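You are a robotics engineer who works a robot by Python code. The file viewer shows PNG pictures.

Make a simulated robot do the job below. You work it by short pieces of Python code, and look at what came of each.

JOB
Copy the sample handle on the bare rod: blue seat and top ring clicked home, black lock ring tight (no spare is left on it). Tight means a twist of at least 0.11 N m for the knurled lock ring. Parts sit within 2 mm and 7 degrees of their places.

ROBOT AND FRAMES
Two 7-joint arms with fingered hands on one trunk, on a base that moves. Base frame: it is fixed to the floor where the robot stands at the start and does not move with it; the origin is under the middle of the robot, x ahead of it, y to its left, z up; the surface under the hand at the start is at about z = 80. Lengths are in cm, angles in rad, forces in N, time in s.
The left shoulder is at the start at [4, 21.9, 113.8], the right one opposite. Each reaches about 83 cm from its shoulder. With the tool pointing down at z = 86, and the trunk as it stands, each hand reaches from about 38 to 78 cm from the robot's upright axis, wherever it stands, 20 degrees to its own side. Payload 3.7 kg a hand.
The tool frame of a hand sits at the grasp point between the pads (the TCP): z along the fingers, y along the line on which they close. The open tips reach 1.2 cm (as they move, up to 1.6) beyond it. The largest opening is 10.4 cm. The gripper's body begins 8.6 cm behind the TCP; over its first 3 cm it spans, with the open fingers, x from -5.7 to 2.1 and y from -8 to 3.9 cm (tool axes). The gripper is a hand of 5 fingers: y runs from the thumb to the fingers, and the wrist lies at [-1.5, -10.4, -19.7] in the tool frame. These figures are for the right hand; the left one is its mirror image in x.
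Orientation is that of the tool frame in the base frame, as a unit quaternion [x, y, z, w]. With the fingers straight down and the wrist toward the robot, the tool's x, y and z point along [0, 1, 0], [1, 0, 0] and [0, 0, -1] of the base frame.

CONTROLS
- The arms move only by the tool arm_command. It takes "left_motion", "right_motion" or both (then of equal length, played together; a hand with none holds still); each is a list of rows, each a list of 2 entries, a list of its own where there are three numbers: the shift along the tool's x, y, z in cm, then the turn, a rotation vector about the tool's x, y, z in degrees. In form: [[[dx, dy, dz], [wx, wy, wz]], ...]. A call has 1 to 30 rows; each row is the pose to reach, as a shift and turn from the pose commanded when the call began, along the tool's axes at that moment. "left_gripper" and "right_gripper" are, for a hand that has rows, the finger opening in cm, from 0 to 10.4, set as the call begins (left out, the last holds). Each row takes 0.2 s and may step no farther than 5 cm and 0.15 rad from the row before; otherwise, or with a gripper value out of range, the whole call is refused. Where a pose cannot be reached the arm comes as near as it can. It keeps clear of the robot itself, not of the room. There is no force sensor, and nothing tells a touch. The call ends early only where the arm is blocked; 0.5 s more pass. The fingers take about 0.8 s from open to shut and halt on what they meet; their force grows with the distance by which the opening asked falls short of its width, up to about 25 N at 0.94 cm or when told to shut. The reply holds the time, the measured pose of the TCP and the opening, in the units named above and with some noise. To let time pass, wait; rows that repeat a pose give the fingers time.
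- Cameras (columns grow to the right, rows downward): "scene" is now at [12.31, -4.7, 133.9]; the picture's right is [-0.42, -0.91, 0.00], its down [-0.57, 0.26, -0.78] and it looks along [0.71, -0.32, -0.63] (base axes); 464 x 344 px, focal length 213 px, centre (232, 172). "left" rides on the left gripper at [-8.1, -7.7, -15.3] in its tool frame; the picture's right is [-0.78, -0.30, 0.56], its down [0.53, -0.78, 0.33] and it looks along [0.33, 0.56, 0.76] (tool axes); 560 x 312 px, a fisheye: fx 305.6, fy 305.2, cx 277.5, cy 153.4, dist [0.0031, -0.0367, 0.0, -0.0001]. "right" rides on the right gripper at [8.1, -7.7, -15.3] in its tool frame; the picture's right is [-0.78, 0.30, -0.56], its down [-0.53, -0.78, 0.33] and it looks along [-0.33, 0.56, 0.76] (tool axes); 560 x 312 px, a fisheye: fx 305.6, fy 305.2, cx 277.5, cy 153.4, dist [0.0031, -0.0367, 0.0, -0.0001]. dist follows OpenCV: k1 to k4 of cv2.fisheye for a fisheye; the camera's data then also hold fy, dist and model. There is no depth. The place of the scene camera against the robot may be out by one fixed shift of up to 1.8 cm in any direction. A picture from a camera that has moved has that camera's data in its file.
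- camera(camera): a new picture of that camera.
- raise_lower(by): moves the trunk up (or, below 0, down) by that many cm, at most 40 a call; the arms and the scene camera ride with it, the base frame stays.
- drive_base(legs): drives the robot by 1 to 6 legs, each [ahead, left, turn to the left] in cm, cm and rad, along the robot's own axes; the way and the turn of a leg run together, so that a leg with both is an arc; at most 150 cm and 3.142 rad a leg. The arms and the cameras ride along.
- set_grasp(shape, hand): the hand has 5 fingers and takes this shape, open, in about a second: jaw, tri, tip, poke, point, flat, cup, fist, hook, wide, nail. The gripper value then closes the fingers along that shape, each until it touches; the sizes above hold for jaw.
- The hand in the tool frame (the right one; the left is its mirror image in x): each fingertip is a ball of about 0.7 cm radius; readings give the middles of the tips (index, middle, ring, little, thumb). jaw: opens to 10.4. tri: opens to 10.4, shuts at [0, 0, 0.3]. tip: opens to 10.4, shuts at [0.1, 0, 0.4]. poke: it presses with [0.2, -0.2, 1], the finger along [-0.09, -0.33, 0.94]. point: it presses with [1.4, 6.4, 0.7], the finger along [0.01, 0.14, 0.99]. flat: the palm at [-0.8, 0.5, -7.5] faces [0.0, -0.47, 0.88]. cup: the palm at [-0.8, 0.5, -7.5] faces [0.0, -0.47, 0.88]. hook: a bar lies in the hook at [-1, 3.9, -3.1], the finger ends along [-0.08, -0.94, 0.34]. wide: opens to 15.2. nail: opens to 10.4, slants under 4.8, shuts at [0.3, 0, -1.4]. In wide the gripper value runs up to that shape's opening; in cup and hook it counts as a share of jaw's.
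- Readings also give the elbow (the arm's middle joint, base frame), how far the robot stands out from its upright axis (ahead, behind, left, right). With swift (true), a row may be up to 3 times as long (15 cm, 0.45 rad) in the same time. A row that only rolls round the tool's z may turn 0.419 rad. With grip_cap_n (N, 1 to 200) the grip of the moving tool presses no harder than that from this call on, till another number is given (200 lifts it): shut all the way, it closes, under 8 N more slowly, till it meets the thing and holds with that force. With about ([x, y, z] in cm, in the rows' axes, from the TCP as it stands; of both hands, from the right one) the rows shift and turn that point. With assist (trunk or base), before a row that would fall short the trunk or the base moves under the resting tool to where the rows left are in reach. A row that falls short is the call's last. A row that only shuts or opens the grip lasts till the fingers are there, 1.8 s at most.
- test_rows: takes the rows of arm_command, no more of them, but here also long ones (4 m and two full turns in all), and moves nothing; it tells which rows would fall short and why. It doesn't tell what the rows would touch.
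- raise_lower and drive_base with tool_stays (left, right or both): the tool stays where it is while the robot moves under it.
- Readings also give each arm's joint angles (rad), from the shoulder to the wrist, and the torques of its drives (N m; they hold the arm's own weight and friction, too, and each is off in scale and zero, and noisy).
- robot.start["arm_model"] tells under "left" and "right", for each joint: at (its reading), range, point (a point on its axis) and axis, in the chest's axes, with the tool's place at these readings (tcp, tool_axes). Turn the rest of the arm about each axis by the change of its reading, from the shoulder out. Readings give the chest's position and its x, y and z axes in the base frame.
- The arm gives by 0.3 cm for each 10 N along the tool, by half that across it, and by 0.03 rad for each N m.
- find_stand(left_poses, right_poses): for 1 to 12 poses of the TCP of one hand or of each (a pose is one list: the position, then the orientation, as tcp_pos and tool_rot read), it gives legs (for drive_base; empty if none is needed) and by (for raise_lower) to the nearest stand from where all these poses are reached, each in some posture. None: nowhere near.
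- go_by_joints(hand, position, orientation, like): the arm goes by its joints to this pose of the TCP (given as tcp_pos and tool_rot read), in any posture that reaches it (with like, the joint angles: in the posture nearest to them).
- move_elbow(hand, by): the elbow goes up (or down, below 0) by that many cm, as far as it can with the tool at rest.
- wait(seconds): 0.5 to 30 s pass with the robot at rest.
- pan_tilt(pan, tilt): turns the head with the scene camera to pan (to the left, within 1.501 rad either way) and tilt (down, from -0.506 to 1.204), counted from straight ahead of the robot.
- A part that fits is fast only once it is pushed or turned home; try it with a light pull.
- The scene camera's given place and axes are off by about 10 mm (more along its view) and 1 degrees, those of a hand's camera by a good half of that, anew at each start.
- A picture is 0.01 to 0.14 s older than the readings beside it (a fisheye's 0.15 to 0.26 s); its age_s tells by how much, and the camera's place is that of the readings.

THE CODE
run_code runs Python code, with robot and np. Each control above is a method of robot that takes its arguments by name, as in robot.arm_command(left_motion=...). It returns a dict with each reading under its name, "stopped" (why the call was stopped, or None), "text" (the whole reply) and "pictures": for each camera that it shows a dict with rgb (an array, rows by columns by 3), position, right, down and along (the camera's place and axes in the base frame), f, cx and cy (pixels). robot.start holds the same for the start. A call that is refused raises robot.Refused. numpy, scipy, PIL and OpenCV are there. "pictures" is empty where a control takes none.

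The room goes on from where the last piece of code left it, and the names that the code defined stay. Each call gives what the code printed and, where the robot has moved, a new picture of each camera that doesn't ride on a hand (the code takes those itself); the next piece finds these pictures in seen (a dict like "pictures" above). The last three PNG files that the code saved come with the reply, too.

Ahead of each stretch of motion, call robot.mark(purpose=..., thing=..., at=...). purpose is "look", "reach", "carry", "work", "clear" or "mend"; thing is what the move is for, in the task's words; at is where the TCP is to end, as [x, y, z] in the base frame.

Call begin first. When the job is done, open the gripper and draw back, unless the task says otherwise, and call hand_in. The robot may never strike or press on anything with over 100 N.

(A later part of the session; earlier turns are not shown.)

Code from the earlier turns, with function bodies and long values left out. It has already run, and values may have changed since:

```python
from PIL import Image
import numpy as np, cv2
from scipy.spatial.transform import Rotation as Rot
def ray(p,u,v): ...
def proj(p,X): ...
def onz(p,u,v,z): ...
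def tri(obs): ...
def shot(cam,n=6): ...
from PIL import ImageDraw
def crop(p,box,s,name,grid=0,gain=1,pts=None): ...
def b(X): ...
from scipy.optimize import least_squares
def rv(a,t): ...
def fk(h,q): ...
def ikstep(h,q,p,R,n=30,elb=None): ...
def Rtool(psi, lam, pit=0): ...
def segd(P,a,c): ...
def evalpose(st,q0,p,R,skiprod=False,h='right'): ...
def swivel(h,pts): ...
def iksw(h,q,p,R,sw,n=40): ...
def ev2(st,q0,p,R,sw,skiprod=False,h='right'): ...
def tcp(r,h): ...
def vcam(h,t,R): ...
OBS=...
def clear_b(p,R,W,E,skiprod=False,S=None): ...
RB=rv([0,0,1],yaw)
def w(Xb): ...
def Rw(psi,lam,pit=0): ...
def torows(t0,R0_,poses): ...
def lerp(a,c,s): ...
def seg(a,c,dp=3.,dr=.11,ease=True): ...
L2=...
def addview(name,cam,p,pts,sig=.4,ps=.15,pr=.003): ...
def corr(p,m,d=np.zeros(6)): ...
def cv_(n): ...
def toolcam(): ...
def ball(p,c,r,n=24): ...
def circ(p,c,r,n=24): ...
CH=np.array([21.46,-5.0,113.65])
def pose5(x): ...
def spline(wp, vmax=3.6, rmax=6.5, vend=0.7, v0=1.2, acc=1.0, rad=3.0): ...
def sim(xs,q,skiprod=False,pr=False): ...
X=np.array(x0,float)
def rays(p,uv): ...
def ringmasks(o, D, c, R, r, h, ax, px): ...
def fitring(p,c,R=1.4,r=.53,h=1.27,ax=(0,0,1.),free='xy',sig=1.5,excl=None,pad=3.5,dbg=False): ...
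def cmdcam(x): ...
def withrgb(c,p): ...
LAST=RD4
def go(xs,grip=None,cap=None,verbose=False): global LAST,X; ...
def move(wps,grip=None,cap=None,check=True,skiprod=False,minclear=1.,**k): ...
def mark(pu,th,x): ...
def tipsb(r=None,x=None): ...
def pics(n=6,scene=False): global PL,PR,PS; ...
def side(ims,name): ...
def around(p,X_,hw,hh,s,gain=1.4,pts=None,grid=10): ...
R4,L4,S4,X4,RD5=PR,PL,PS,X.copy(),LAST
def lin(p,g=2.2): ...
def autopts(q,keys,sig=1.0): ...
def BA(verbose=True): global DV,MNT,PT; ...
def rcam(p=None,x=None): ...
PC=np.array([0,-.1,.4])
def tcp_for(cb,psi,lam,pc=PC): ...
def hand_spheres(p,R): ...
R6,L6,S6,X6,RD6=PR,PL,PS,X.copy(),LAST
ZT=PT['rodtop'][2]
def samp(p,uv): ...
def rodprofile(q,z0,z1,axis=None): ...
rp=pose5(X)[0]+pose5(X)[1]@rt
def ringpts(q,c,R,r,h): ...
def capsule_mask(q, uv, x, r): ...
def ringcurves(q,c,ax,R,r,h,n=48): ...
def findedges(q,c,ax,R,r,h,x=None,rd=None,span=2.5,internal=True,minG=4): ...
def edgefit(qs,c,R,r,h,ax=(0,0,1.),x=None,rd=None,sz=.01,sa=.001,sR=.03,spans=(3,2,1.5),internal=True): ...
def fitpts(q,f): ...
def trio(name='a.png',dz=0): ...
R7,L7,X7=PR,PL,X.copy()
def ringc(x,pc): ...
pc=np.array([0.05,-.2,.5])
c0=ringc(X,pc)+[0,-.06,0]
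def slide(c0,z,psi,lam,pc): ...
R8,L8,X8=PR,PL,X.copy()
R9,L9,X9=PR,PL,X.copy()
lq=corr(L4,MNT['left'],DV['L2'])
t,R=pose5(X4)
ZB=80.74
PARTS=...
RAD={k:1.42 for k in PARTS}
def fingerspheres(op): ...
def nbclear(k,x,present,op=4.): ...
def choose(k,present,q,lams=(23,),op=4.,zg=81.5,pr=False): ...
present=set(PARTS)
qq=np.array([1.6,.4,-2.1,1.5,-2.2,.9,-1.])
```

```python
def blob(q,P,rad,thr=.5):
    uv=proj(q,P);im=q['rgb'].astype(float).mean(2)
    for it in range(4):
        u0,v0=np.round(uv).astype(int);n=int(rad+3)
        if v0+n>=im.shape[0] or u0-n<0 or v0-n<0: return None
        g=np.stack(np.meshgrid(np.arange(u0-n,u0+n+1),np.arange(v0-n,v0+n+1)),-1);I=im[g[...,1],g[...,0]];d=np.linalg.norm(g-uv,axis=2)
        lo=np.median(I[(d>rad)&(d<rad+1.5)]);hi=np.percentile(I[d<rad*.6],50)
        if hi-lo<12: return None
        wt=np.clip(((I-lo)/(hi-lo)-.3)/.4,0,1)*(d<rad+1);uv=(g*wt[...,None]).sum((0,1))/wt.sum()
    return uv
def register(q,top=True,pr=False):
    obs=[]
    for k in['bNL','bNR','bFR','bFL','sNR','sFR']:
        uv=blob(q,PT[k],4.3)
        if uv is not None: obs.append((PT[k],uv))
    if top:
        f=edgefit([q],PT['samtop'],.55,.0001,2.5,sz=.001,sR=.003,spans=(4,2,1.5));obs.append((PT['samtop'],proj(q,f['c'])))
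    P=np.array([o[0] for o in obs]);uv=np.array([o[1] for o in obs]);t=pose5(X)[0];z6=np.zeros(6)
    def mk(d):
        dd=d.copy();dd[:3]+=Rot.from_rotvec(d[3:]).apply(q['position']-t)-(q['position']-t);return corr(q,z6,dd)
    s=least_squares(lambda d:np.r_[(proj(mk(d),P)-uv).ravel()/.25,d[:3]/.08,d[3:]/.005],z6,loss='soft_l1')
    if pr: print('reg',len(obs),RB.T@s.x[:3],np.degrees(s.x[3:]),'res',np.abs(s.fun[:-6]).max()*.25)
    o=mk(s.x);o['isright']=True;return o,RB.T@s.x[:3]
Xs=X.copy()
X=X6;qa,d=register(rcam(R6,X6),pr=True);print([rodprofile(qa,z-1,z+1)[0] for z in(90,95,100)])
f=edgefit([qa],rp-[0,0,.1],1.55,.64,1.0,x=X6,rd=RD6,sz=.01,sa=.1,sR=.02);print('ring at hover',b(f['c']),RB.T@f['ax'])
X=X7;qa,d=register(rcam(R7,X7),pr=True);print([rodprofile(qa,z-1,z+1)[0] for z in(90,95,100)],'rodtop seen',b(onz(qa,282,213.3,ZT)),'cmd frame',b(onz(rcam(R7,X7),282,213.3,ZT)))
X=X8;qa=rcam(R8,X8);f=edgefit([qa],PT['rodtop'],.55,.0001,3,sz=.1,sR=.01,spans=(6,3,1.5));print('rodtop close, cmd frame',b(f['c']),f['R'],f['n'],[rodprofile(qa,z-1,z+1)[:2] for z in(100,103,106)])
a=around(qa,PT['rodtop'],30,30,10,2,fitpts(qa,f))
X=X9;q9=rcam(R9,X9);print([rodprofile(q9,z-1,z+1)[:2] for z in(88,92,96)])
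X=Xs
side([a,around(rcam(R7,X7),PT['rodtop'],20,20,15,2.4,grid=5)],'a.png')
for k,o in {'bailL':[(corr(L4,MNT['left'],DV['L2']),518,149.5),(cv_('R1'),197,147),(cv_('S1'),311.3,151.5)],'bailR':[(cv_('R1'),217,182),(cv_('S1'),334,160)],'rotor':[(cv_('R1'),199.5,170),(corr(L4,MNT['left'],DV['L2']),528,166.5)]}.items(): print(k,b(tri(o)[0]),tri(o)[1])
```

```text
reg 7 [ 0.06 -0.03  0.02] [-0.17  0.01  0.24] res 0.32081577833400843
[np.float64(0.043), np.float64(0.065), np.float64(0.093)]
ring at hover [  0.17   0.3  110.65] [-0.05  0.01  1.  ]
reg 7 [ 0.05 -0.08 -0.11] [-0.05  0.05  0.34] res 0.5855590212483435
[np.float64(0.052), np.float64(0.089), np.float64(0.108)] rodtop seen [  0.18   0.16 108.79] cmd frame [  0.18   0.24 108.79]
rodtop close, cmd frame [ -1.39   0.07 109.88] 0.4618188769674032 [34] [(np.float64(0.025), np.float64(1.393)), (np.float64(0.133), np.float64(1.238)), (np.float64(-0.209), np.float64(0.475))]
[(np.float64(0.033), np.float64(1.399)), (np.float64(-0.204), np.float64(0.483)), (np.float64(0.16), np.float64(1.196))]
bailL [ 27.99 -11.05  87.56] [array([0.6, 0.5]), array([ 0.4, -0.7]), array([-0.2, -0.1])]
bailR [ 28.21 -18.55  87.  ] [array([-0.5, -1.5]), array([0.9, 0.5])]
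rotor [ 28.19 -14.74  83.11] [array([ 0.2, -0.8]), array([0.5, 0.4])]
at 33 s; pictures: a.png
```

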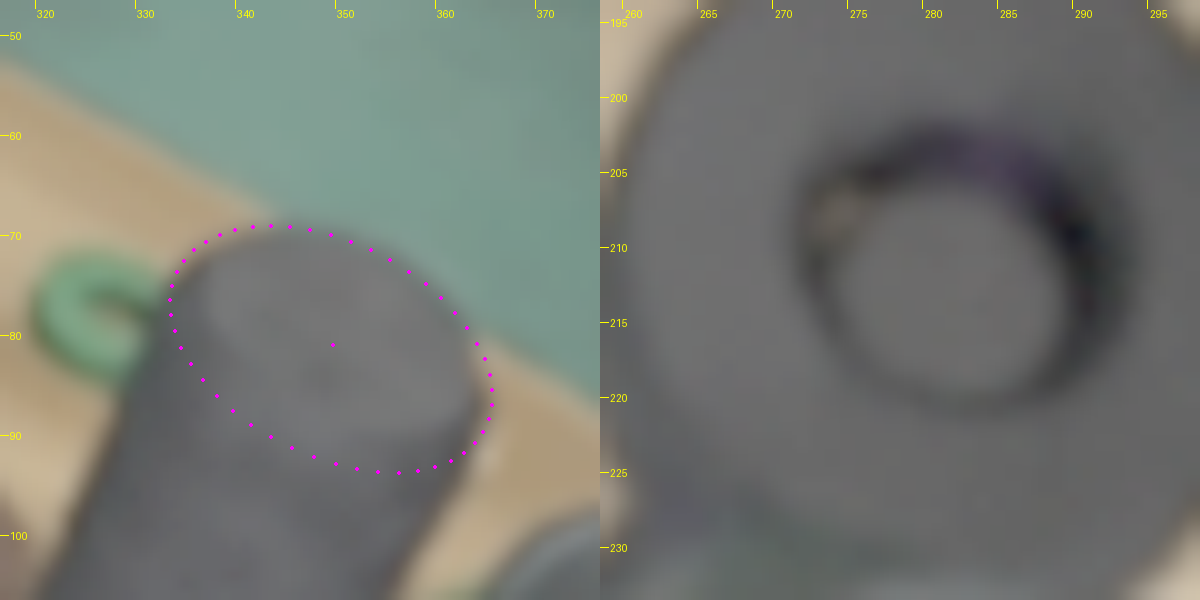

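```python
RODE=np.array([.17,.19]);ROD=np.array([.12,.25])
OBS['rod']=((*ROD,80),(*ROD,108.3),.55);OBS['bail']=((28.2,-14.7,80),(28.2,-14.7,81),3);OBS['bailL']=((28,-11.2,82),(28,-11.1,87.3),.6);OBS['bailR']=((28.2,-18.3,82),(28.2,-18.4,87.3),.6);OBS['wire']=((26,-12,87),(26,-17.5,87),.8)
present=set(PARTS)
HS=np.array([(8.1,-7.7,-15.6,2.3),(5,-8,-15.5,1.5),(2.5,-8.5,-15.5,2),(-1.5,-10.4,-19.7,4.8),(-1.5,-7,-15,4),(-1.8,-3,-10.5,4),(-1.8,1,-9,3.5),(0,3.5,-5,1.3),(-3.8,2,-4.5,1.8),(0,-4,-5,1.6),(0,3,0,1.),(0,-3.2,0,1.),(0,4,-2,1.),(0,-4,-2,1.)])
def handclear(xs):
    P=np.concatenate([x[:3]+HS[:,:3]@Rtool(x[3],x[4]).T for x in xs]);r=np.tile(HS[:,3],len(xs))
    return np.min([(segd(P,np.array(a,float),np.array(c,float))-r-rr).reshape(len(xs),-1).min(1) for a,c,rr in OBS.values()],0)
def reachpath(xg,zfly=87.,up=5.):
    a=np.radians(X[3]);ex=np.array([np.sin(a),-np.cos(a)]);xa=xg+[0,0,up,0,0];best=None;cg=min(handclear([xg,xa]).min()-.15,2.5)
    rng=np.random.default_rng(1);mu=np.array([8,-5,max(xg[0],13),min(xg[1],1.),.3,.8]);sd=np.array([2,2,3,3,.3,.3])
    def mk(v):
        z1=max(X[2]+1,min(zfly,X[2]+2));e=np.r_[X[:2]+ex*4.5,z1,X[3:]];zf=max(zfly,xa[2])
        return [e,np.r_[v[:2],max(zf,z1*.7+zf*.3),X[3:]+(xg[3:]-X[3:])*np.clip(v[4],0,1)],np.r_[v[2:4],max(zf,z1*.35+zf*.65),X[3:]+(xg[3:]-X[3:])*np.clip(v[5],0,1.2)],xa,xg]
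    for it in range(5):
        S=[]
        for v in mu+sd*rng.normal(size=(30,6)):
            wp=mk(v);xs=spline([X]+wp,vmax=2,acc=9,v0=2,vend=2,rad=[3,5,5,3]);c=handclear(xs[2:])
            S.append((len(xs)*.2+np.linalg.norm(np.diff(np.array([X]+wp)*[1,1,1,.2,.2],axis=0),axis=1).sum()+20*max(0,cg-c.min()),v))
        S.sort(key=lambda s:s[0]);E=np.array([s[1] for s in S[:7]]);mu=E.mean(0);sd=E.std(0)*1.2+.02
        if best is None or S[0][0]<best[0]: best=S[0]
    return mk(best[1])
TH={k:1.28 for k in PARTS};TH.update(red1=.8,red2=.8,green1=.8,green2=.8,gold1=.3,gold2=.3,hood=1.22,lock=.92,top=1.0,seat=6.85)
NAME=lambda k:{'bro':'brown ring','cor':'cork ring','red':'red spacer','gre':'green spacer','gol':'gold ring','sea':'blue seat','hoo':'silver hood','loc':'black lock ring','top':'red top ring'}[k[:3]]
def reach(k,psi,lam=23,zg=81.5,op=4.,**kw):
    global CUR
    CUR=k;xg=tcp_for([*PARTS[k][:2],zg],psi,lam);wp=reachpath(xg,**kw);print('nb',nbclear(k,xg,present,op),np.round(wp,1).tolist())
    mark('reach',NAME(k),xg);move(wp,grip=op if abs(op-GRIP[0])>.01 else None,rad=[3,5,5,3],vend=.45,v0=.9,minclear=.3);GRIP[0]=op
GRIP=[4.0]
def look(k,R=1.41,r=.64,show=True):
    pics(4);q=rcam();q['isright']=True;c=PARTS[k].copy();c[2]=ZB+TH[k] if 'gold' not in k else c[2]
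    f=edgefit([q],w(c),R,r,TH[k],x=X,rd=LAST,sR=.02,spans=(4,2.5,1.5));cb=b(f['c']);d=cb-ringc(X,PC);a=np.radians(X[3])
    side_=d[:2]@[-np.sin(a),np.cos(a)];al=d[:2]@[np.cos(a),np.sin(a)]
    print('seen',cb,'map',c,'left of pinch %.2f along %.2f'%(side_,al),'R r h %.2f %.2f %.2f'%(f['R'],f['r'],f['h']),f['n'],round(f['med'],2))
    if show: side([around(q,w(cb),50,50,6,1.7,fitpts(q,f)),around(corr(PL,MNT['left'],DV['L2']),w(cb),20,25,12,1.6)],'a.png')
    return cb,side_,al
reach('brown2',20);look('brown2')
```

```text
nb (0.69, 'hood') [[1.5, -4.1, 86.3, 15.0, 25.0], [8.0, -4.6, 87.0, 16.7, 24.3], [15.3, -0.4, 87.0, 21.0, 22.6], [17.6, 1.4, 86.9, 20.0, 23.0], [17.6, 1.4, 81.9, 20.0, 23.0]]
rows 11 clear (2.6, 'rod', array([ 1., -1., 85., 15., 25.]))
t 35.1 X [17.59  1.45 81.87 20.   23.  ] err [-0.01  0.1   0.24] [-0.15 -0.01  0.25] w 3.92 tips [-0.02, 2.67, 0.4] [-0.02, -2.81, 0.34] elb [ 10. -36. 114.] q [1.646, 0.648, -2.14, 1.723, -2.47, 0.663, -1.14] stopped None
seen [17.38  1.42 82.02] map [17.44  1.56 82.02] left of pinch -0.11 along -0.11 R r h 1.42 0.62 1.07 [108] 0.14
at 35 s; pictures: scene, a.png
```

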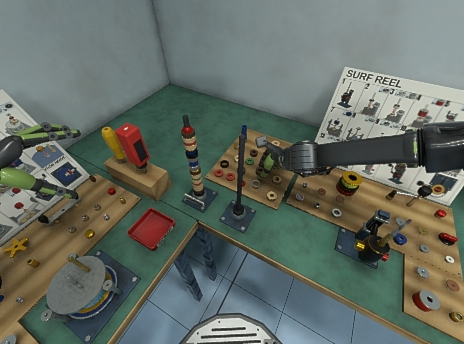

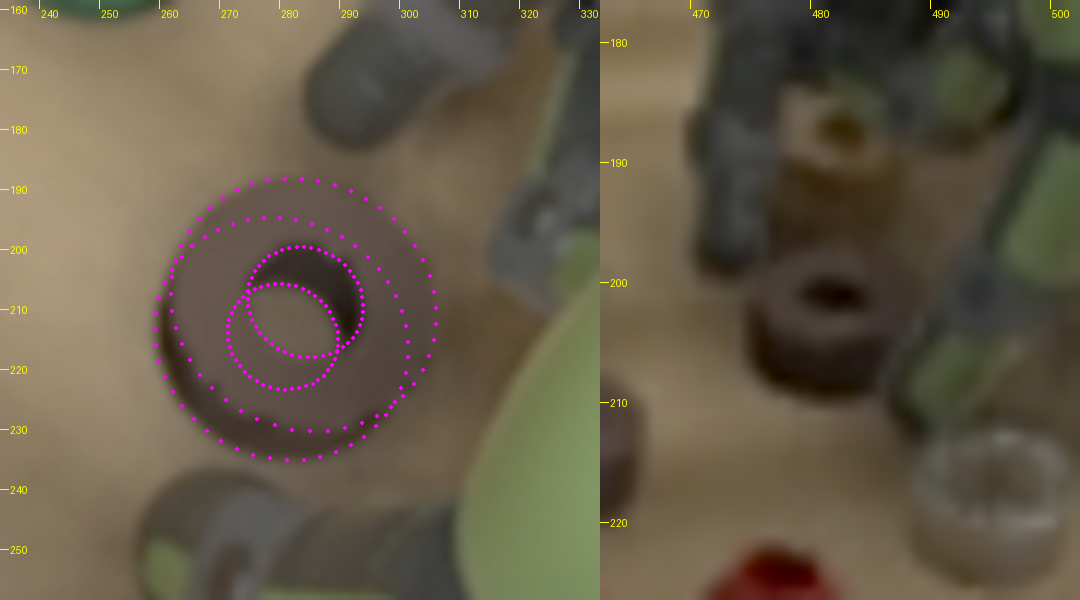

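```python
RIN={}
def close(k,cb,cap=8,R=1.41,r=.62,wmin=2.0):
    global RT
    rr=go([X],grip=0,cap=cap);GRIP[0]=0;pics(4);q=rcam();q['isright']=True
    f=edgefit([q],w(cb),R,r,TH[k]*.9,x=X,rd=LAST,sR=.015,spans=(4,2.5,1.5));RT=Rtool(X[3],X[4]).T@(b(f['c'])-X[:3]);print('top in tool',RT,f['n'],round(f['med'],2))
    assert rr['right_gripper_width']>wmin;present.discard(k)
def carry(k,psi=15,lam=None,gap=.55):
    lam=X[4] if lam is None else lam
    xh=tcp_for([RODE[0]-.02,RODE[1]+.05,ZT+TH[k]+gap],psi,lam,RT);mark('carry',NAME(k)+' onto the bare rod',xh)
    d=X[:2]-ROD;L=np.linalg.norm(d);d/=L;best=None
    for zl in(5,9,14,19):
        for rv_ in(5,7,9):
            wp=[X+[0,0,zl,0,0],np.r_[ROD+d*rv_,xh[2]+2.6,X[3:]*.3+xh[3:]*.7],xh+[0,0,2,0,0],xh];xs=spline([X]+wp,vmax=1.5,acc=9,v0=1.5,vend=1.5,rad=[5,5,1.5])
            c=handclear([x for x in xs[3:] if x[2]<xh[2]+.5 and np.linalg.norm(x[:2]-ROD)>2.5]).min();sc=len(xs)*1.5+20*max(0,2.6-c)
            if best is None or sc<best[0]: best=(sc,wp,c)
    print('carry clear',round(best[2],1));move(best[1],v0=.7,rad=[5,5,1.5],vend=.45,skiprod=True,minclear=.3)
def regleft(p):
    q=corr(p,MNT['left'],DV['L2']);ax=w([*RODE,ZT])
    for it in range(2):
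        o,wd,s_=rodprofile(q,106.8,108.2,ax);q['position']=q['position']-s_*o
    zs=np.arange(ZT-.4,ZT+.4,.02);I=samp(q,proj(q,np.array([[ax[0]+s_[0]*s,ax[1]+s_[1]*s,z] for z in zs for s in(-.2,0,.2)]))).reshape(len(zs),3,3).mean((1,2));g=np.maximum(np.gradient(I),0);g=np.maximum(g-.5*g.max(),0)
    dz=(g*zs).sum()/g.sum()-.04-ZT;q['position']=q['position']-[0,0,dz];return q,dz
def hover(k,R=1.41,r=.62,show=True,h=None):
    global FH,QH
    pics(5);q,d=register(rcam(),pr=True);h=TH[k] if h is None else h;c=w(ringc(X,RT))
    lat=[rodprofile(q,z-1,z+1,w([*RODE,ZT]))[0] for z in(92,96,100)];ql,dz=regleft(PL)
    f=edgefit([q,ql],c,R,r,h,x=X,rd=LAST,sz=.15,sa=.06,sR=.012,spans=(3,2,1.5));cb=b(f['c']);ab=RB.T@f['ax'];bot=cb-ab*TH[k];mid=cb-ab*TH[k]*.7
    off=RODE-mid[:2];print('ring top',cb,'tilt',ab[:2],'gap %.2f'%(bot[2]-ZT),'corr',off,'rodlat',np.array(lat),'R r h %.2f %.2f %.2f'%(f['R'],f['r'],f['h']),f['n'],round(f['med'],2),'dzL %.2f'%dz);FH=f;QH=q
    if show: side([around(q,f['c'],40,40,8,1.8,np.vstack([fitpts(q,f),circ(q,w([*RODE,ZT]),.53)])),around(ql,f['c']-[0,0,1],18,22,15,1.6,fitpts(ql,f))],'a.png')
    return off,bot[2]-ZT
cb=np.array([17.38,1.42,82.02]);close('brown2',cb);carry('brown2');off,gap=hover('brown2')
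```

```text
t 36.8 X [17.59  1.45 81.87 20.   23.  ] err [-0.05  0.08  0.05] [-0.15 -0.01  0.25] w 2.09 tips [0.04, 1.66, 0.37] [0.0, -1.98, 0.33] elb [ 10. -36. 114.] q [1.646, 0.648, -2.14, 1.723, -2.471, 0.663, -1.14] stopped None
top in tool [ 0.14 -0.28 -0.11] [87] 0.12
carry clear 3.8
rows 15 clear (5.9, 'shaft', array([18.,  1., 83., 20., 23.]))
t 40.3 X [  0.45   0.23 110.47  15.    23.  ] err [-0.02 -0.08 -0.12] [-0.15  0.13  0.11] w 1.92 tips [0.0, 1.84, 0.39] [0.05, -1.94, 0.41] elb [  3. -38. 133.] q [2.381, 0.595, -1.868, 2.211, -1.679, 1.197, -1.051] stopped None
reg 7 [0.1  0.16 0.07] [-0.2   0.85  0.16] res 0.3335882544762967
ring top [  0.41   0.42 110.45] tilt [-0.04  0.  ] gap 0.38 corr [-0.27 -0.23] rodlat [-0.22 -0.22 -0.23] R r h 1.42 0.62 1.27 [86, 26] 0.18 dzL 0.02
at 40 s; pictures: scene, a.png
```

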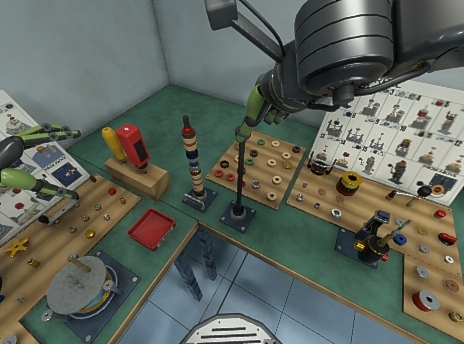

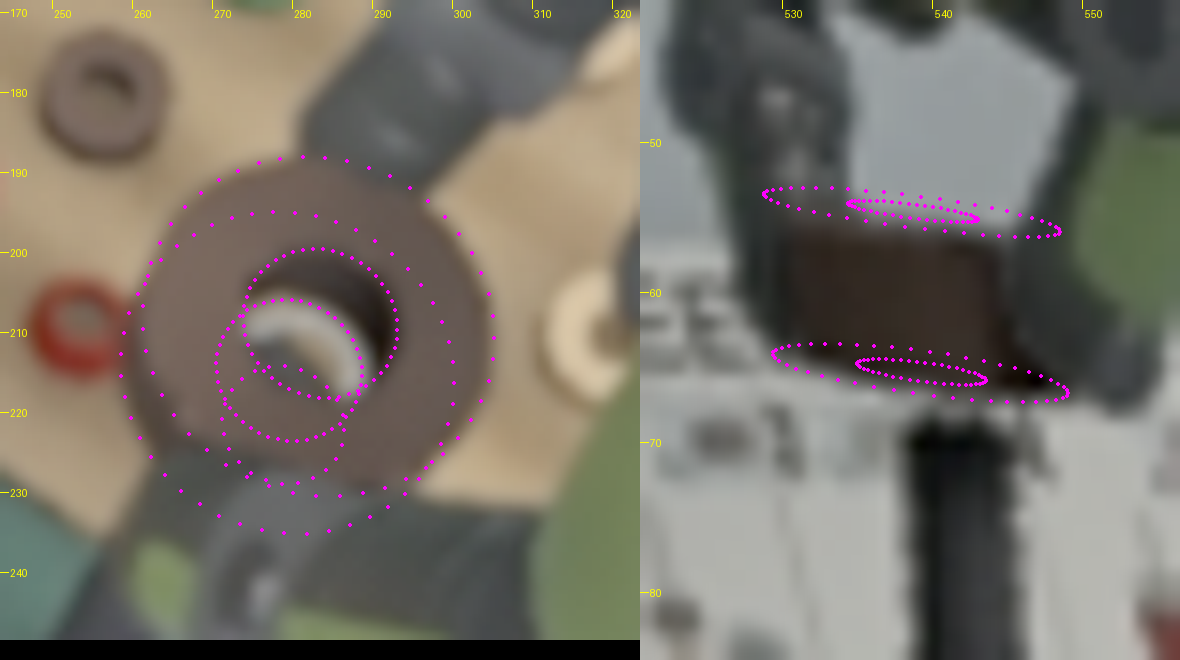

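```python
q=rcam();f=edgefit([q],PT['samtop'],.55,.0001,2.5,sz=.001,sR=.003,spans=(4,2,1.5));print(b(f['c'])-b(PT['samtop']),f['n'])
a=around(q,PT['samtop'],20,20,14,1.8,np.vstack([fitpts(q,f)]))
a2=around(q,PT['samtop'],20,20,14,1.8,[e[2] for e in f['E'][0]])
pts=[blob(q,PT[k],4.3) for k in['bNL','bNR','bFR','bFL','sNR','sFR']]+[proj(QH,w([*RODE,z])+s*.55*np.array([-.59,-.81,0])) for z in range(84,108,2) for s in(-1,1)]
side([a,a2,crop(PR,(180,200,310,312),5,None,10,1.8,pts)],'a.png')
print('cmd frame rodlat',[rodprofile(q,z-1,z+1,w([*RODE,ZT]))[:2] for z in(88,92,96,100)])
print('R6 cmd',[rodprofile(rcam(R6,X6),z-1,z+1,w([*RODE,ZT]))[:2] for z in(88,92,96,100)])
print('reported',b(PR['position'])-b(cmdcam(X)['position']),b(R6['position'])-b(cmdcam(X6)['position']))
```

```text
[-0.03 -0.12  0.  ] [47]
cmd frame rodlat [(np.float64(0.02), np.float64(1.741)), (np.float64(-0.257), np.float64(1.132)), (np.float64(-0.209), np.float64(1.162)), (np.float64(-0.182), np.float64(1.151))]
R6 cmd [(np.float64(-0.205), np.float64(1.111)), (np.float64(-0.182), np.float64(1.172)), (np.float64(-0.153), np.float64(1.169)), (np.float64(-0.126), np.float64(1.185))]
reported [-0.05  0.06 -0.06] [-0.14  0.06 -0.08]
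at 40 s; pictures: a.png
```

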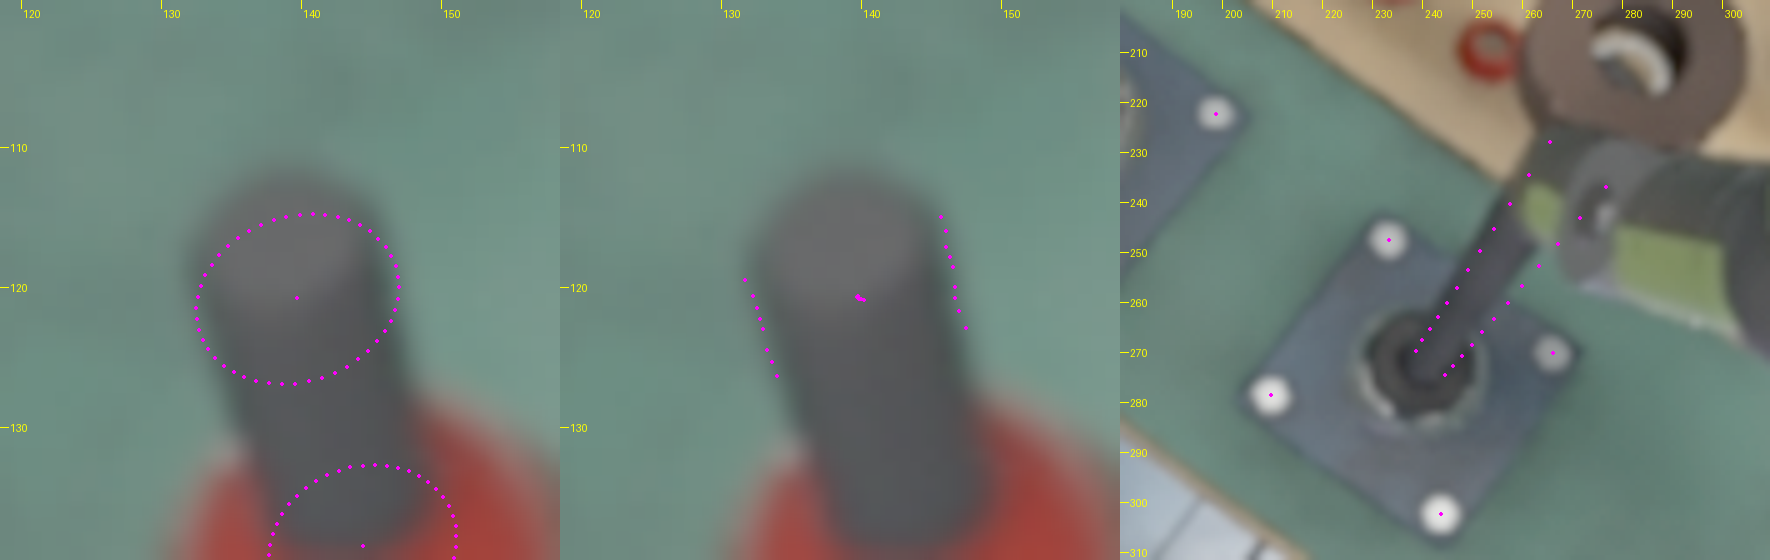

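```python
def tmatch(p,ref,uv0,guess,hw=11,sr=9):
    T=cv2.getRectSubPix(ref['rgb'].astype(np.float32),(2*hw+1,2*hw+1),(float(uv0[0]),float(uv0[1])));g=np.round(guess).astype(int)
    I=p['rgb'][g[1]-hw-sr:g[1]+hw+sr+1,g[0]-hw-sr:g[0]+hw+sr+1].astype(np.float32);M=cv2.matchTemplate(I,T,cv2.TM_CCOEFF_NORMED);j,i=np.unravel_index(M[1:-1,1:-1].argmax(),(M.shape[0]-2,M.shape[1]-2));i+=1;j+=1
    pk=lambda a,m,c:.5*(a-c)/(a-2*m+c)
    return g+[i-sr+pk(*M[j,i-1:i+2]),j-sr+pk(*M[j-1:j+2,i])],M[j,i]
def register(q,top=True,pr=False):
    obs=[]
    for k in['bNL','bNR','bFR','bFL','sNR','sFR']:
        uv=blob(q,PT[k],4.3)
        if uv is not None: obs.append((PT[k],uv))
    uv,sc=tmatch(q,R6,(138.5,116.7),proj(q,PT['samtop']),9,7);obs.append((PT['samtop'],uv))
    P=np.array([o[0] for o in obs]);uv=np.array([o[1] for o in obs]);t=pose5(X)[0];z6=np.zeros(6)
    def mk(d):
        dd=d.copy();dd[:3]+=Rot.from_rotvec(d[3:]).apply(q['position']-t)-(q['position']-t);return corr(q,z6,dd)
    s=least_squares(lambda d:np.r_[(proj(mk(d),P)-uv).ravel()/.25,d[:3]/.1,d[3:]/.005],z6,loss='soft_l1')
    if pr: print('reg',len(obs),RB.T@s.x[:3],np.degrees(s.x[3:]),'res %.2f sc %.2f'%(np.abs(s.fun[:-6]).max()*.25,sc))
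    o=mk(s.x);o['isright']=True;return o,RB.T@s.x[:3]
Xs=X.copy()
for p_,x_ in((R6,X6),(R7,X7),(PR,Xs)):
    X=x_;qa,d=register(rcam(p_,x_),pr=True);print([rodprofile(qa,z-1,z+1,w([*RODE,ZT]))[0] for z in(92,96,100)],b(onz(qa,282,213.3,ZT)))
X=Xs
off,gap=hover('brown2')
```

```text
reg 7 [ 0.05 -0.03  0.01] [-0.18 -0.01  0.27] res 0.29 sc 0.98
[np.float64(-0.115), np.float64(-0.093), np.float64(-0.075)] [  0.9    0.19 108.79]
reg 7 [ 0.02 -0.08 -0.15] [-0.09 -0.01  0.37] res 0.53 sc 0.98
[np.float64(-0.1), np.float64(-0.074), np.float64(-0.075)] [  0.14   0.17 108.79]
reg 7 [-0.07 -0.06 -0.18] [-0.03  0.27  0.27] res 0.16 sc 0.98
[np.float64(-0.132), np.float64(-0.109), np.float64(-0.099)] [  0.54   0.14 108.79]
reg 7 [-0.06 -0.06 -0.19] [-0.03  0.28  0.27] res 0.17 sc 0.98
ring top [  0.2    0.2  110.28] tilt [-0.01  0.01] gap 0.21 corr [-0.04 -0.01] rodlat [-0.13 -0.11 -0.1 ] R r h 1.43 0.62 1.13 [86, 21] 0.13 dzL 0.02
at 40 s; pictures: a.png
```

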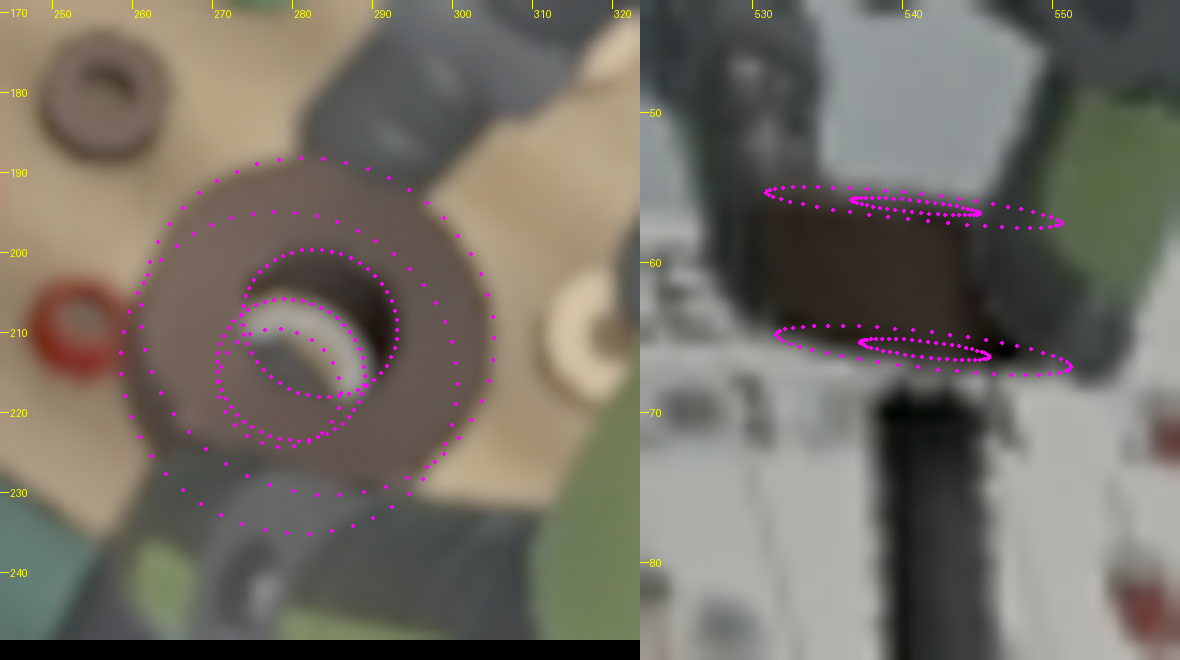

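```python
RODE=np.array([.10,.22])
def enter(k,off,gap,depth=None):
    depth=min(TH[k],1.3)*.75 if depth is None else depth
    x1=X+[off[0],off[1],0,0,0];tot=gap+depth
    go([x1+[0,0,-min(gap*.4,.3),0,0],x1+[0,0,-gap-.15,0,0],x1+[0,0,-(gap+.15+tot)/2,0,0],x1+[0,0,-tot,0,0]])
def checkin(k,R=1.41,r=.62,show=True):
    pics(4);q,d=register(rcam(),pr=True);ql,dz=regleft(PL);c=w(ringc(X,RT))
    f=edgefit([q],c+w(d)-w([0,0,0]),R,r,TH[k]*.9,x=X,rd=LAST,sz=.02,sa=.03,sR=.01,spans=(3,2,1.5));print('ring top',b(f['c']),'tilt',(RB.T@f['ax'])[:2],f['n'],round(f['med'],2))
    if show: side([around(q,f['c'],35,35,9,2,np.vstack([circ(q,f['c'],f['R']),circ(q,w([*RODE,ZT]),.48)])),around(ql,f['c'],18,22,14,1.6,fitpts(ql,f))],'b.png')
    return f
enter('brown2',(-.10,.02),.25);f=checkin('brown2')
```

```text
t 41.4 X [  0.35   0.25 109.26  15.    23.  ] err [-0.14 -0.11  0.12] [-0.15  0.13  0.11] w 1.89 tips [0.04, 1.74, 0.41] [0.12, -2.08, 0.43] elb [  3. -38. 133.] q [2.36, 0.593, -1.881, 2.232, -1.717, 1.19, -1.019] stopped None
reg 7 [-0.01  0.02  0.02] [-0.08  0.37  0.36] res 0.26 sc 0.97
ring top [  0.03   0.27 109.43] tilt [-0.08 -0.05] [81] 0.21
at 41 s; pictures: scene, b.png
```

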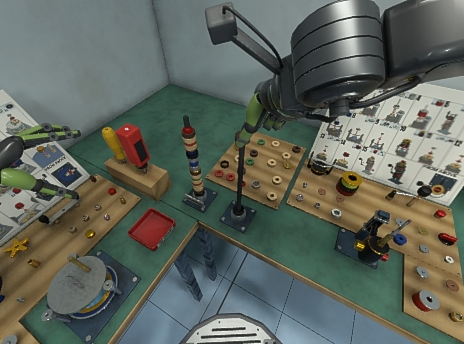

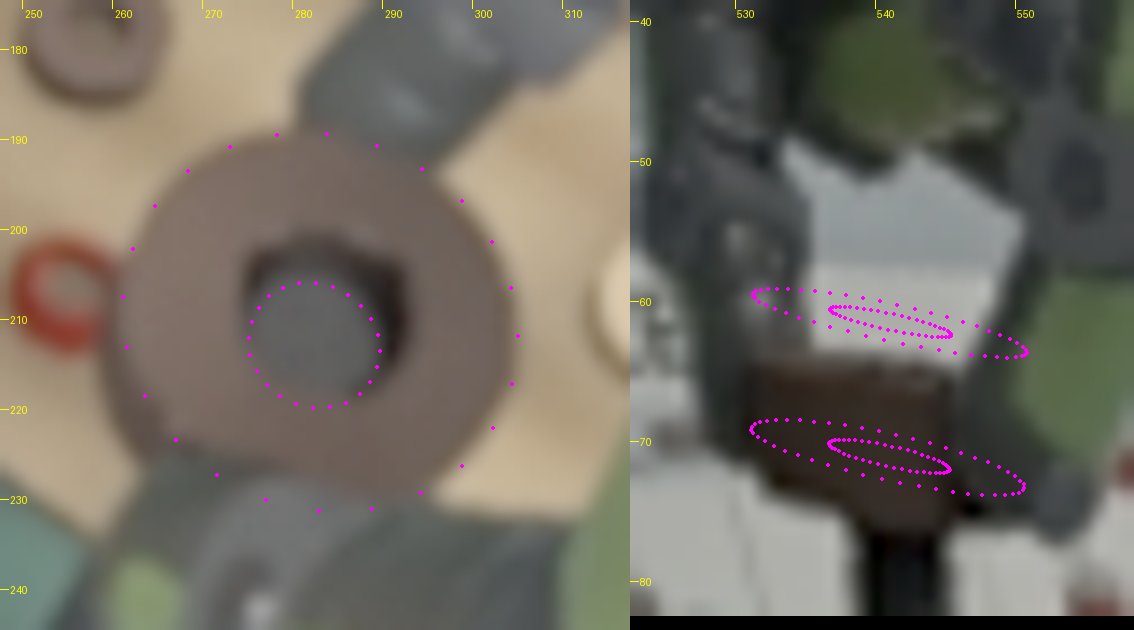

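```python
STACK=[82.8+1.05]
def down(k,extra=.25,dv=0,op=4.0):
    x=X.copy();x[2]=STACK[0]+1.4+extra;x[1]+=dv
    move([x],skiprod=True,vmax=2.8,v0=.8,acc=.6,vend=.45)
    mark('clear',NAME(k),X);go([X],grip=op);GRIP[0]=op;STACK[0]+=TH[k]
def stackpic(name='c.png',z0=82,z1=110,p=None):
    q=corr(PL if p is None else p,MNT['left'],DV['L2']);ims=[]
    uv,sc=tmatch(q,L2,(447.9,76),proj(q,PT['samtop'])+[0,5],9,5);dd=uv-np.array([447.9,76]);q=dict(cv_('L2'),rgb=q['rgb']);q['cx']+=dd[0];q['cy']+=dd[1]
    for ax in(PT['samtop'],w([*RODE,ZT])):
        dn=q['position']-ax;dn[2]=0;dn/=np.linalg.norm(dn);s_=np.cross([0,0,1],dn);zs=np.arange(z0,z1,.05);ss=np.arange(-2.2,2.2,.05)
        G=np.array([[[*(ax[:2]+s_[:2]*s+dn[:2]*np.sqrt(max(1.42**2-s*s,0))),z] for s in ss] for z in zs[::-1]]);im=np.clip(samp(q,proj(q,G.reshape(-1,3))).reshape(len(zs),len(ss),3),0,255)
        sc=2 if z1-z0>15 else 4;ims.append(Image.fromarray((255*(im/255)**(1/1.6)).astype(np.uint8)).resize((len(ss)*sc,len(zs)*sc),Image.BICUBIC))
    J=Image.new('RGB',(40,ims[0].height));d=ImageDraw.Draw(J)
    for z in range(int(z0),int(z1)): y=(zs[-1]-z)/.05*sc+sc/2;d.line([28,y,40,y],fill='yellow');d.text((4,y-5),str(z),fill='yellow')
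    side([ims[0],J,ims[1]],name)
down('brown2');reach('cork2',-20);cb,sd_,al=look('cork2');stackpic(z1=92)
```

```text
rows 13 clear (8.9, 'shaft', array([ 0.,  0., 86., 15., 23.]))
t 44.4 X [ 0.35  0.25 85.5  15.   23.  ] err [-0.09 -0.01  0.01] [-0.15  0.13  0.11] w 1.86 tips [0.04, 1.74, 0.41] [0.12, -2.08, 0.43] elb [  9. -30. 119.] q [1.789, 0.436, -2.232, 2.269, -2.601, 1.208, -0.517] stopped None
t 45.8 X [ 0.35  0.25 85.5  15.   23.  ] err [-0.05  0.01 -0.01] [-0.15  0.13  0.11] w 4.1 tips [-0.06, 2.75, 0.34] [-0.03, -2.82, 0.3] elb [  9. -30. 119.] q [1.789, 0.436, -2.232, 2.267, -2.601, 1.208, -0.517] stopped None
nb (1.13, 'cork1') [[1.5, -4.1, 87.0, 15.0, 23.0], [7.7, -6.5, 87.0, 9.1, 23.0], [16.2, -4.8, 87.0, -19.2, 23.0], [16.7, -4.8, 86.9, -20.0, 23.0], [16.7, -4.8, 81.9, -20.0, 23.0]]
rows 13 clear (2.6, 'rod', array([ 1., -1., 86., 15., 23.]))
t 48.8 X [ 16.69  -4.8   81.87 -20.    23.  ] err [-0.07 -0.04  0.08] [ 0.08 -0.05  0.1 ] w 4.1 tips [-0.06, 2.75, 0.34] [0.05, -2.81, 0.23] elb [ 10. -35. 113.] q [1.587, 0.618, -2.084, 1.916, -2.498, 1.339, -0.497] stopped None
seen [16.55 -4.72 82.02] map [16.65 -4.62 82.02] left of pinch -0.12 along -0.07 R r h 1.42 0.63 1.17 [106] 0.16
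at 49 s; pictures: scene, a.png, c.png
```

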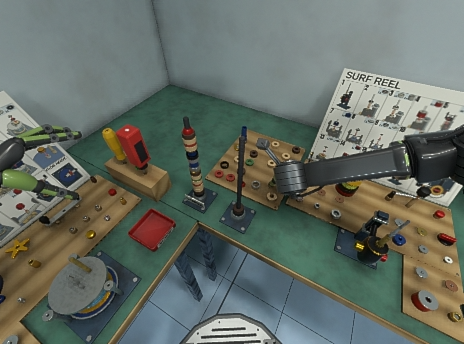

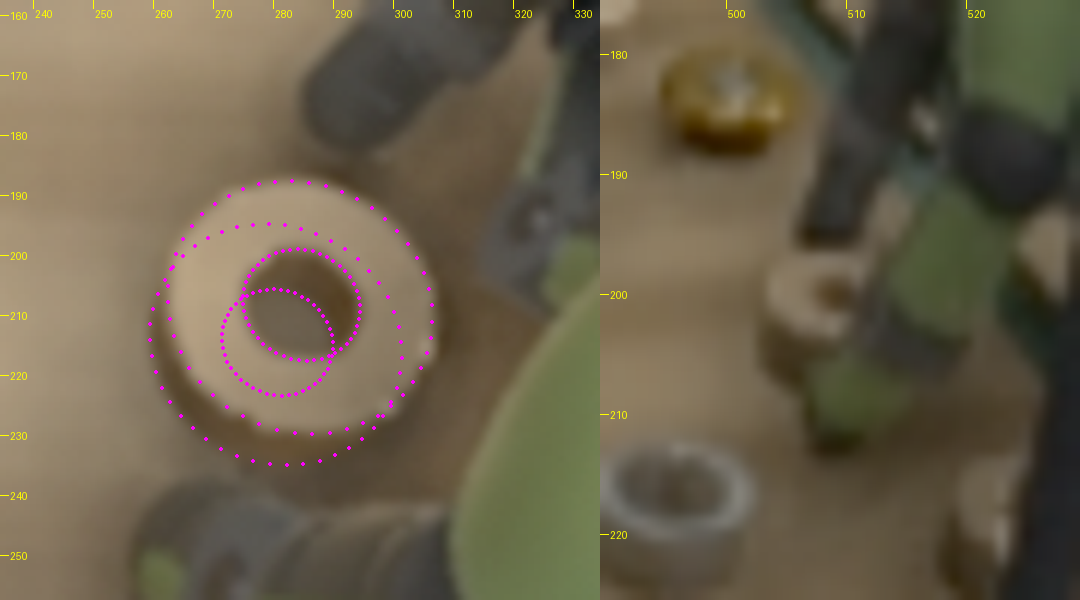

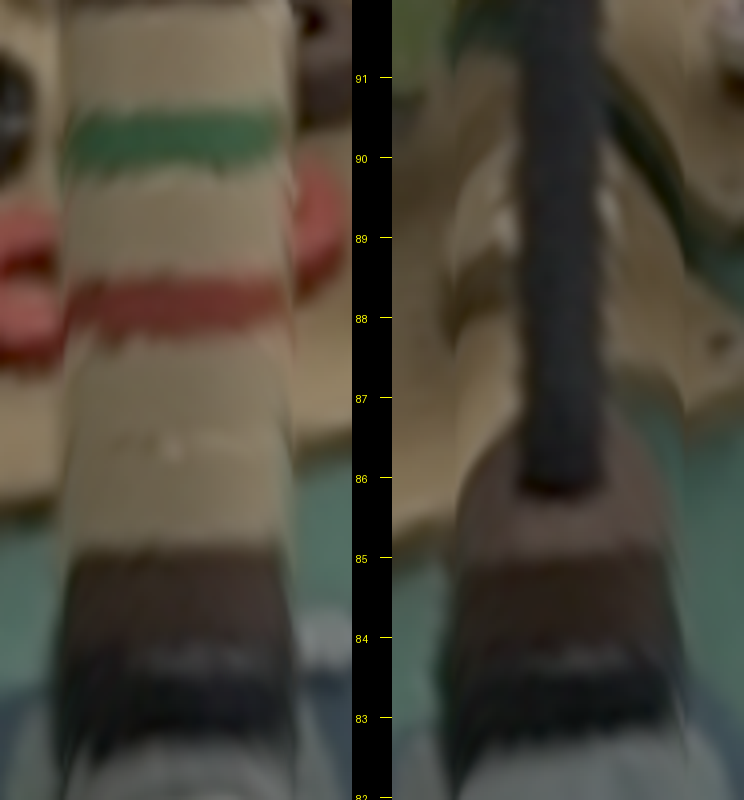

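```python
def fetch(k,cb,**kw):
    close(k,cb,wmin=1.7);carry(k);off,gap=hover(k)
    assert FH['med']<.3 and np.hypot(*off)<.35 and np.hypot(*FH['ax'][:2])<.13 and .1<gap<.9
    enter(k,off,gap);checkin(k)
fetch('cork2',cb)
```

```text
t 50.1 X [ 16.69  -4.8   81.87 -20.    23.  ] err [0.17 0.04 0.29] [ 0.   -0.14  0.08] w 2.62 tips [0.01, 1.87, 0.42] [0.11, -2.04, 0.21] elb [ 10. -35. 113.] q [1.587, 0.616, -2.086, 1.915, -2.501, 1.34, -0.496] stopped None
top in tool [ 0.1  -0.17 -0.12] [96] 0.21
carry clear 3.8
rows 17 clear (4.5, 'shaft', array([ 17.,  -5.,  83., -20.,  23.]))
t 54.0 X [  0.26   0.27 110.47  15.    23.  ] err [-0.03 -0.02  0.  ] [ 0.01 -0.06  0.06] w 2.43 tips [0.01, 1.87, 0.42] [0.11, -1.98, 0.35] elb [  6. -38. 129.] q [2.178, 0.627, -1.648, 2.215, -1.749, 1.381, -1.07] stopped None
reg 7 [ 0.07 -0.08 -0.09] [0.13 0.12 0.25] res 0.69 sc 0.98
ring top [  0.21   0.2  110.39] tilt [-0.01  0.02] gap 0.33 corr [-0.12  0.04] rodlat [-0.08 -0.08 -0.07] R r h 1.42 0.63 1.21 [92, 20] 0.26 dzL 0.09
t 55.3 X [  0.14   0.31 109.18  15.    23.  ] err [-0.07 -0.09 -0.02] [-0.    0.21  0.02] w 2.47 tips [0.01, 1.87, 0.42] [0.24, -2.0, 0.31] elb [  6. -37. 129.] q [2.168, 0.62, -1.681, 2.238, -1.785, 1.361, -1.035] stopped None
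reg 7 [ 0.04 -0.05 -0.13] [0.13 0.09 0.2 ] res 0.53 sc 0.97
ring top [  0.02   0.3  109.2 ] tilt [-0.04  0.07] [77] 0.24
at 55 s; pictures: scene, a.png, b.png
```

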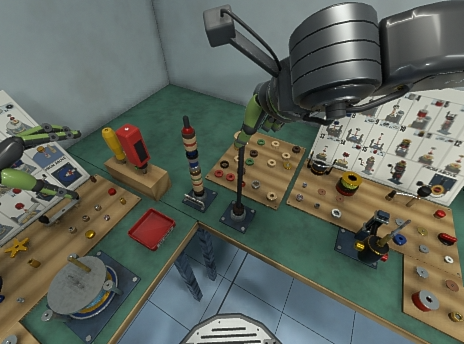

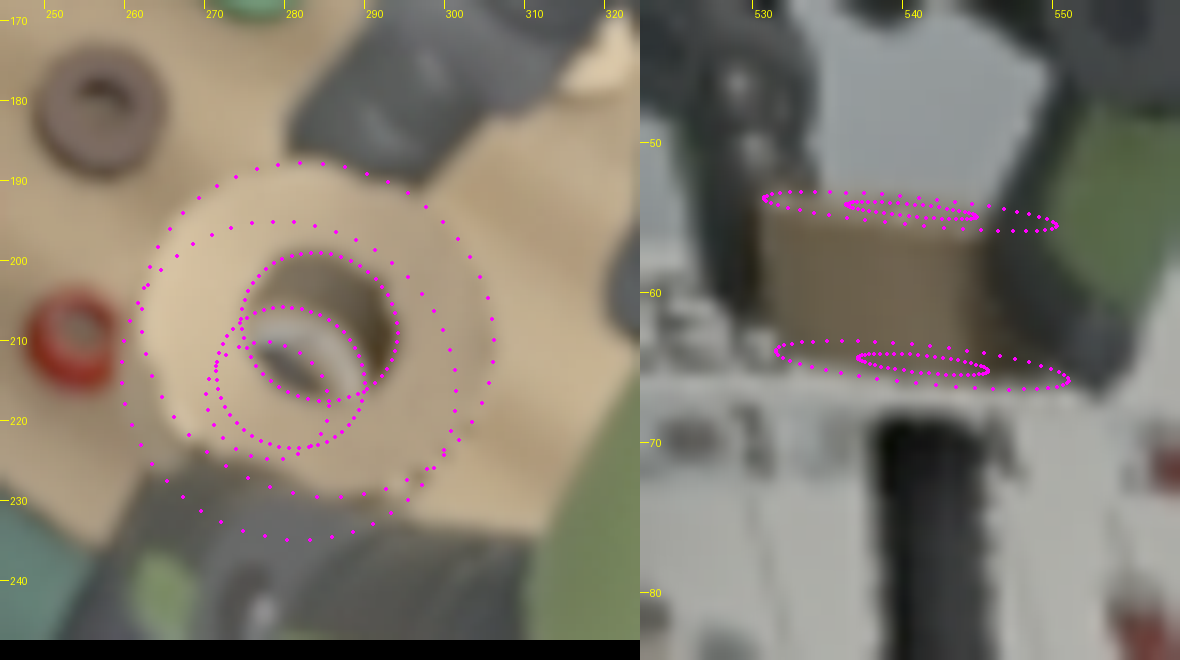

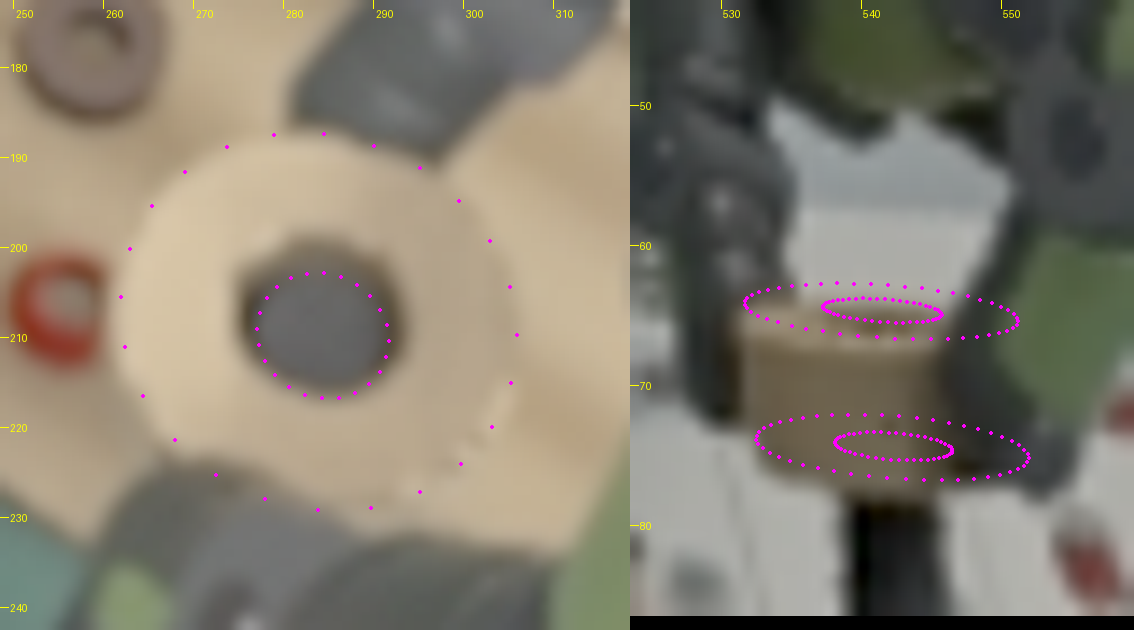

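```python
import inspect
def carry(k,psi=15,lam=None,gap=.65):
    lam=X[4] if lam is None else lam
    xh=tcp_for([RODE[0]-.11,RODE[1]+.06,ZT+TH[k]+gap],psi,lam,RT);mark('carry',NAME(k)+' onto the bare rod',xh)
    d=X[:2]-ROD;L=np.linalg.norm(d);d/=L;best=None
    for zl in(5,9,14,19):
        for rv_ in(5,7,9):
            wp=[X+[0,0,zl,0,0],np.r_[ROD+d*rv_,xh[2]+2.6,X[3:]*.3+xh[3:]*.7],xh+[0,0,2,0,0],xh];xs=spline([X]+wp,vmax=1.5,acc=9,v0=1.5,vend=1.5,rad=[5,5,1.5])
            c=handclear([x for x in xs[3:] if x[2]<xh[2]+.5 and np.linalg.norm(x[:2]-ROD)>2.5]).min();sc=len(xs)*1.5+20*max(0,2.6-c)
            if best is None or sc<best[0]: best=(sc,wp,c)
    print('carry clear',round(best[2],1));move(best[1],v0=.7,rad=[5,5,1.5],vend=.45,skiprod=True,minclear=.3)
for k in PARTS: PARTS[k][:2]+=[-.06,-.09]
def nxt(prev,k,psi=None,**kw):
    down(prev)
    if psi is None: o=choose(k,present,qq)[0];print(o);psi=o[1]
    reach(k,psi,**kw);cb,sd_,al=look(k,show=False)
    assert abs(sd_)<.22 and abs(al)<.35
    fetch(k,cb)
nxt('cork2','cork4')
```

```text
rows 12 clear (7.1, 'shaft', array([ 0.,  0., 87., 15., 23.]))
t 58.0 X [ 0.14  0.31 86.78 15.   23.  ] err [ 0.08 -0.   -0.12] [-0.05  0.09  0.1 ] w 2.53 tips [0.01, 1.87, 0.42] [0.2, -2.03, 0.33] elb [ 10. -32. 116.] q [1.686, 0.524, -2.058, 2.295, -2.567, 1.306, -0.668] stopped None
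t 59.3 X [ 0.14  0.31 86.78 15.   23.  ] err [ 0.   -0.11  0.08] [ 0.06  0.07 -0.01] w 3.96 tips [0.0, 2.68, 0.34] [0.01, -2.73, 0.35] elb [  9. -32. 116.] q [1.686, 0.524, -2.058, 2.295, -2.566, 1.306, -0.668] stopped None
(np.float64(7.42), -20, 23, (0.78, 'gold2'), (3.5, 'wire'), 0.44)
nb (0.78, 'gold2') [[1.3, -4.0, 87.8, 15.0, 23.0], [9.4, -6.4, 87.5, 8.4, 23.0], [19.1, -1.4, 87.3, -5.6, 23.0], [22.8, -0.6, 86.9, -20.0, 23.0], [22.8, -0.6, 81.9, -20.0, 23.0]]
rows 15 clear (2.3, 'rod', array([ 0., -1., 87., 15., 23.]))
t 62.7 X [ 22.84  -0.61  81.87 -20.    23.  ] err [-0.07  0.04  0.11] [ 0.01 -0.17  0.22] w 3.99 tips [0.0, 2.68, 0.34] [0.01, -2.73, 0.35] elb [ 10. -32. 113.] q [1.58, 0.51, -2.058, 1.602, -2.402, 1.182, -0.654] stopped None
seen [22.71 -0.47 82.02] map [22.8  -0.43 82.02] left of pinch -0.07 along -0.07 R r h 1.43 0.62 1.20 [110] 0.17
t 63.4 X [ 22.84  -0.61  81.87 -20.    23.  ] err [-0.07  0.04  0.13] [ 0.   -0.14  0.08] w 2.92 tips [0.07, 2.1, 0.4] [0.11, -2.34, 0.35] elb [ 10. -32. 113.] q [1.58, 0.511, -2.058, 1.604, -2.402, 1.182, -0.654] stopped None
top in tool [ 0.16 -0.17 -0.1 ] [96] 0.18
carry clear 2.5
rows 17 clear (3.9, 'wire', array([ 23.,  -1.,  83., -20.,  23.]))
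t 67.4 X [  0.18   0.22 110.57  15.    23.  ] err [-0.03 -0.1  -0.1 ] [-0.2   0.03  0.09] w 2.15 tips [0.13, 1.38, 0.4] [0.0, -2.59, 0.24] elb [  6. -37. 129.] q [2.182, 0.623, -1.653, 2.218, -1.747, 1.377, -1.066] stopped None
reg 7 [ 0.05 -0.1   0.04] [0.   0.34 0.49] res 0.50 sc 0.98
ring top [ -0.13   0.18 110.79] tilt [-0.17  0.09] gap 0.74 corr [0.08 0.12] rodlat [-0.1  -0.05 -0.23] R r h 1.47 0.62 1.27 [42, 19] 0.25 dzL 0.09
Traceback (most recent call last):
  File "code46", line 20, in <module>
    nxt('cork2','cork4')
    ~~~^^^^^^^^^^^^^^^^^
  File "code46", line 19, in nxt
    fetch(k,cb)
    ~~~~~^^^^^^
  File "code45", line 4, in fetch
    assert FH['med']<.3 and np.hypot(*off)<.35 and np.hypot(*FH['ax'][:2])<.13 and .1<gap<.9
           ^^^^^^^^^^^^^^^^^^^^^^^^^^^^^^^^^^^^^^^^^^^^^^^^^^^^^^^^^^^^^^^^^^^^^^^^^^^^^^^^^
AssertionError
at 67 s; pictures: scene, a.png
```

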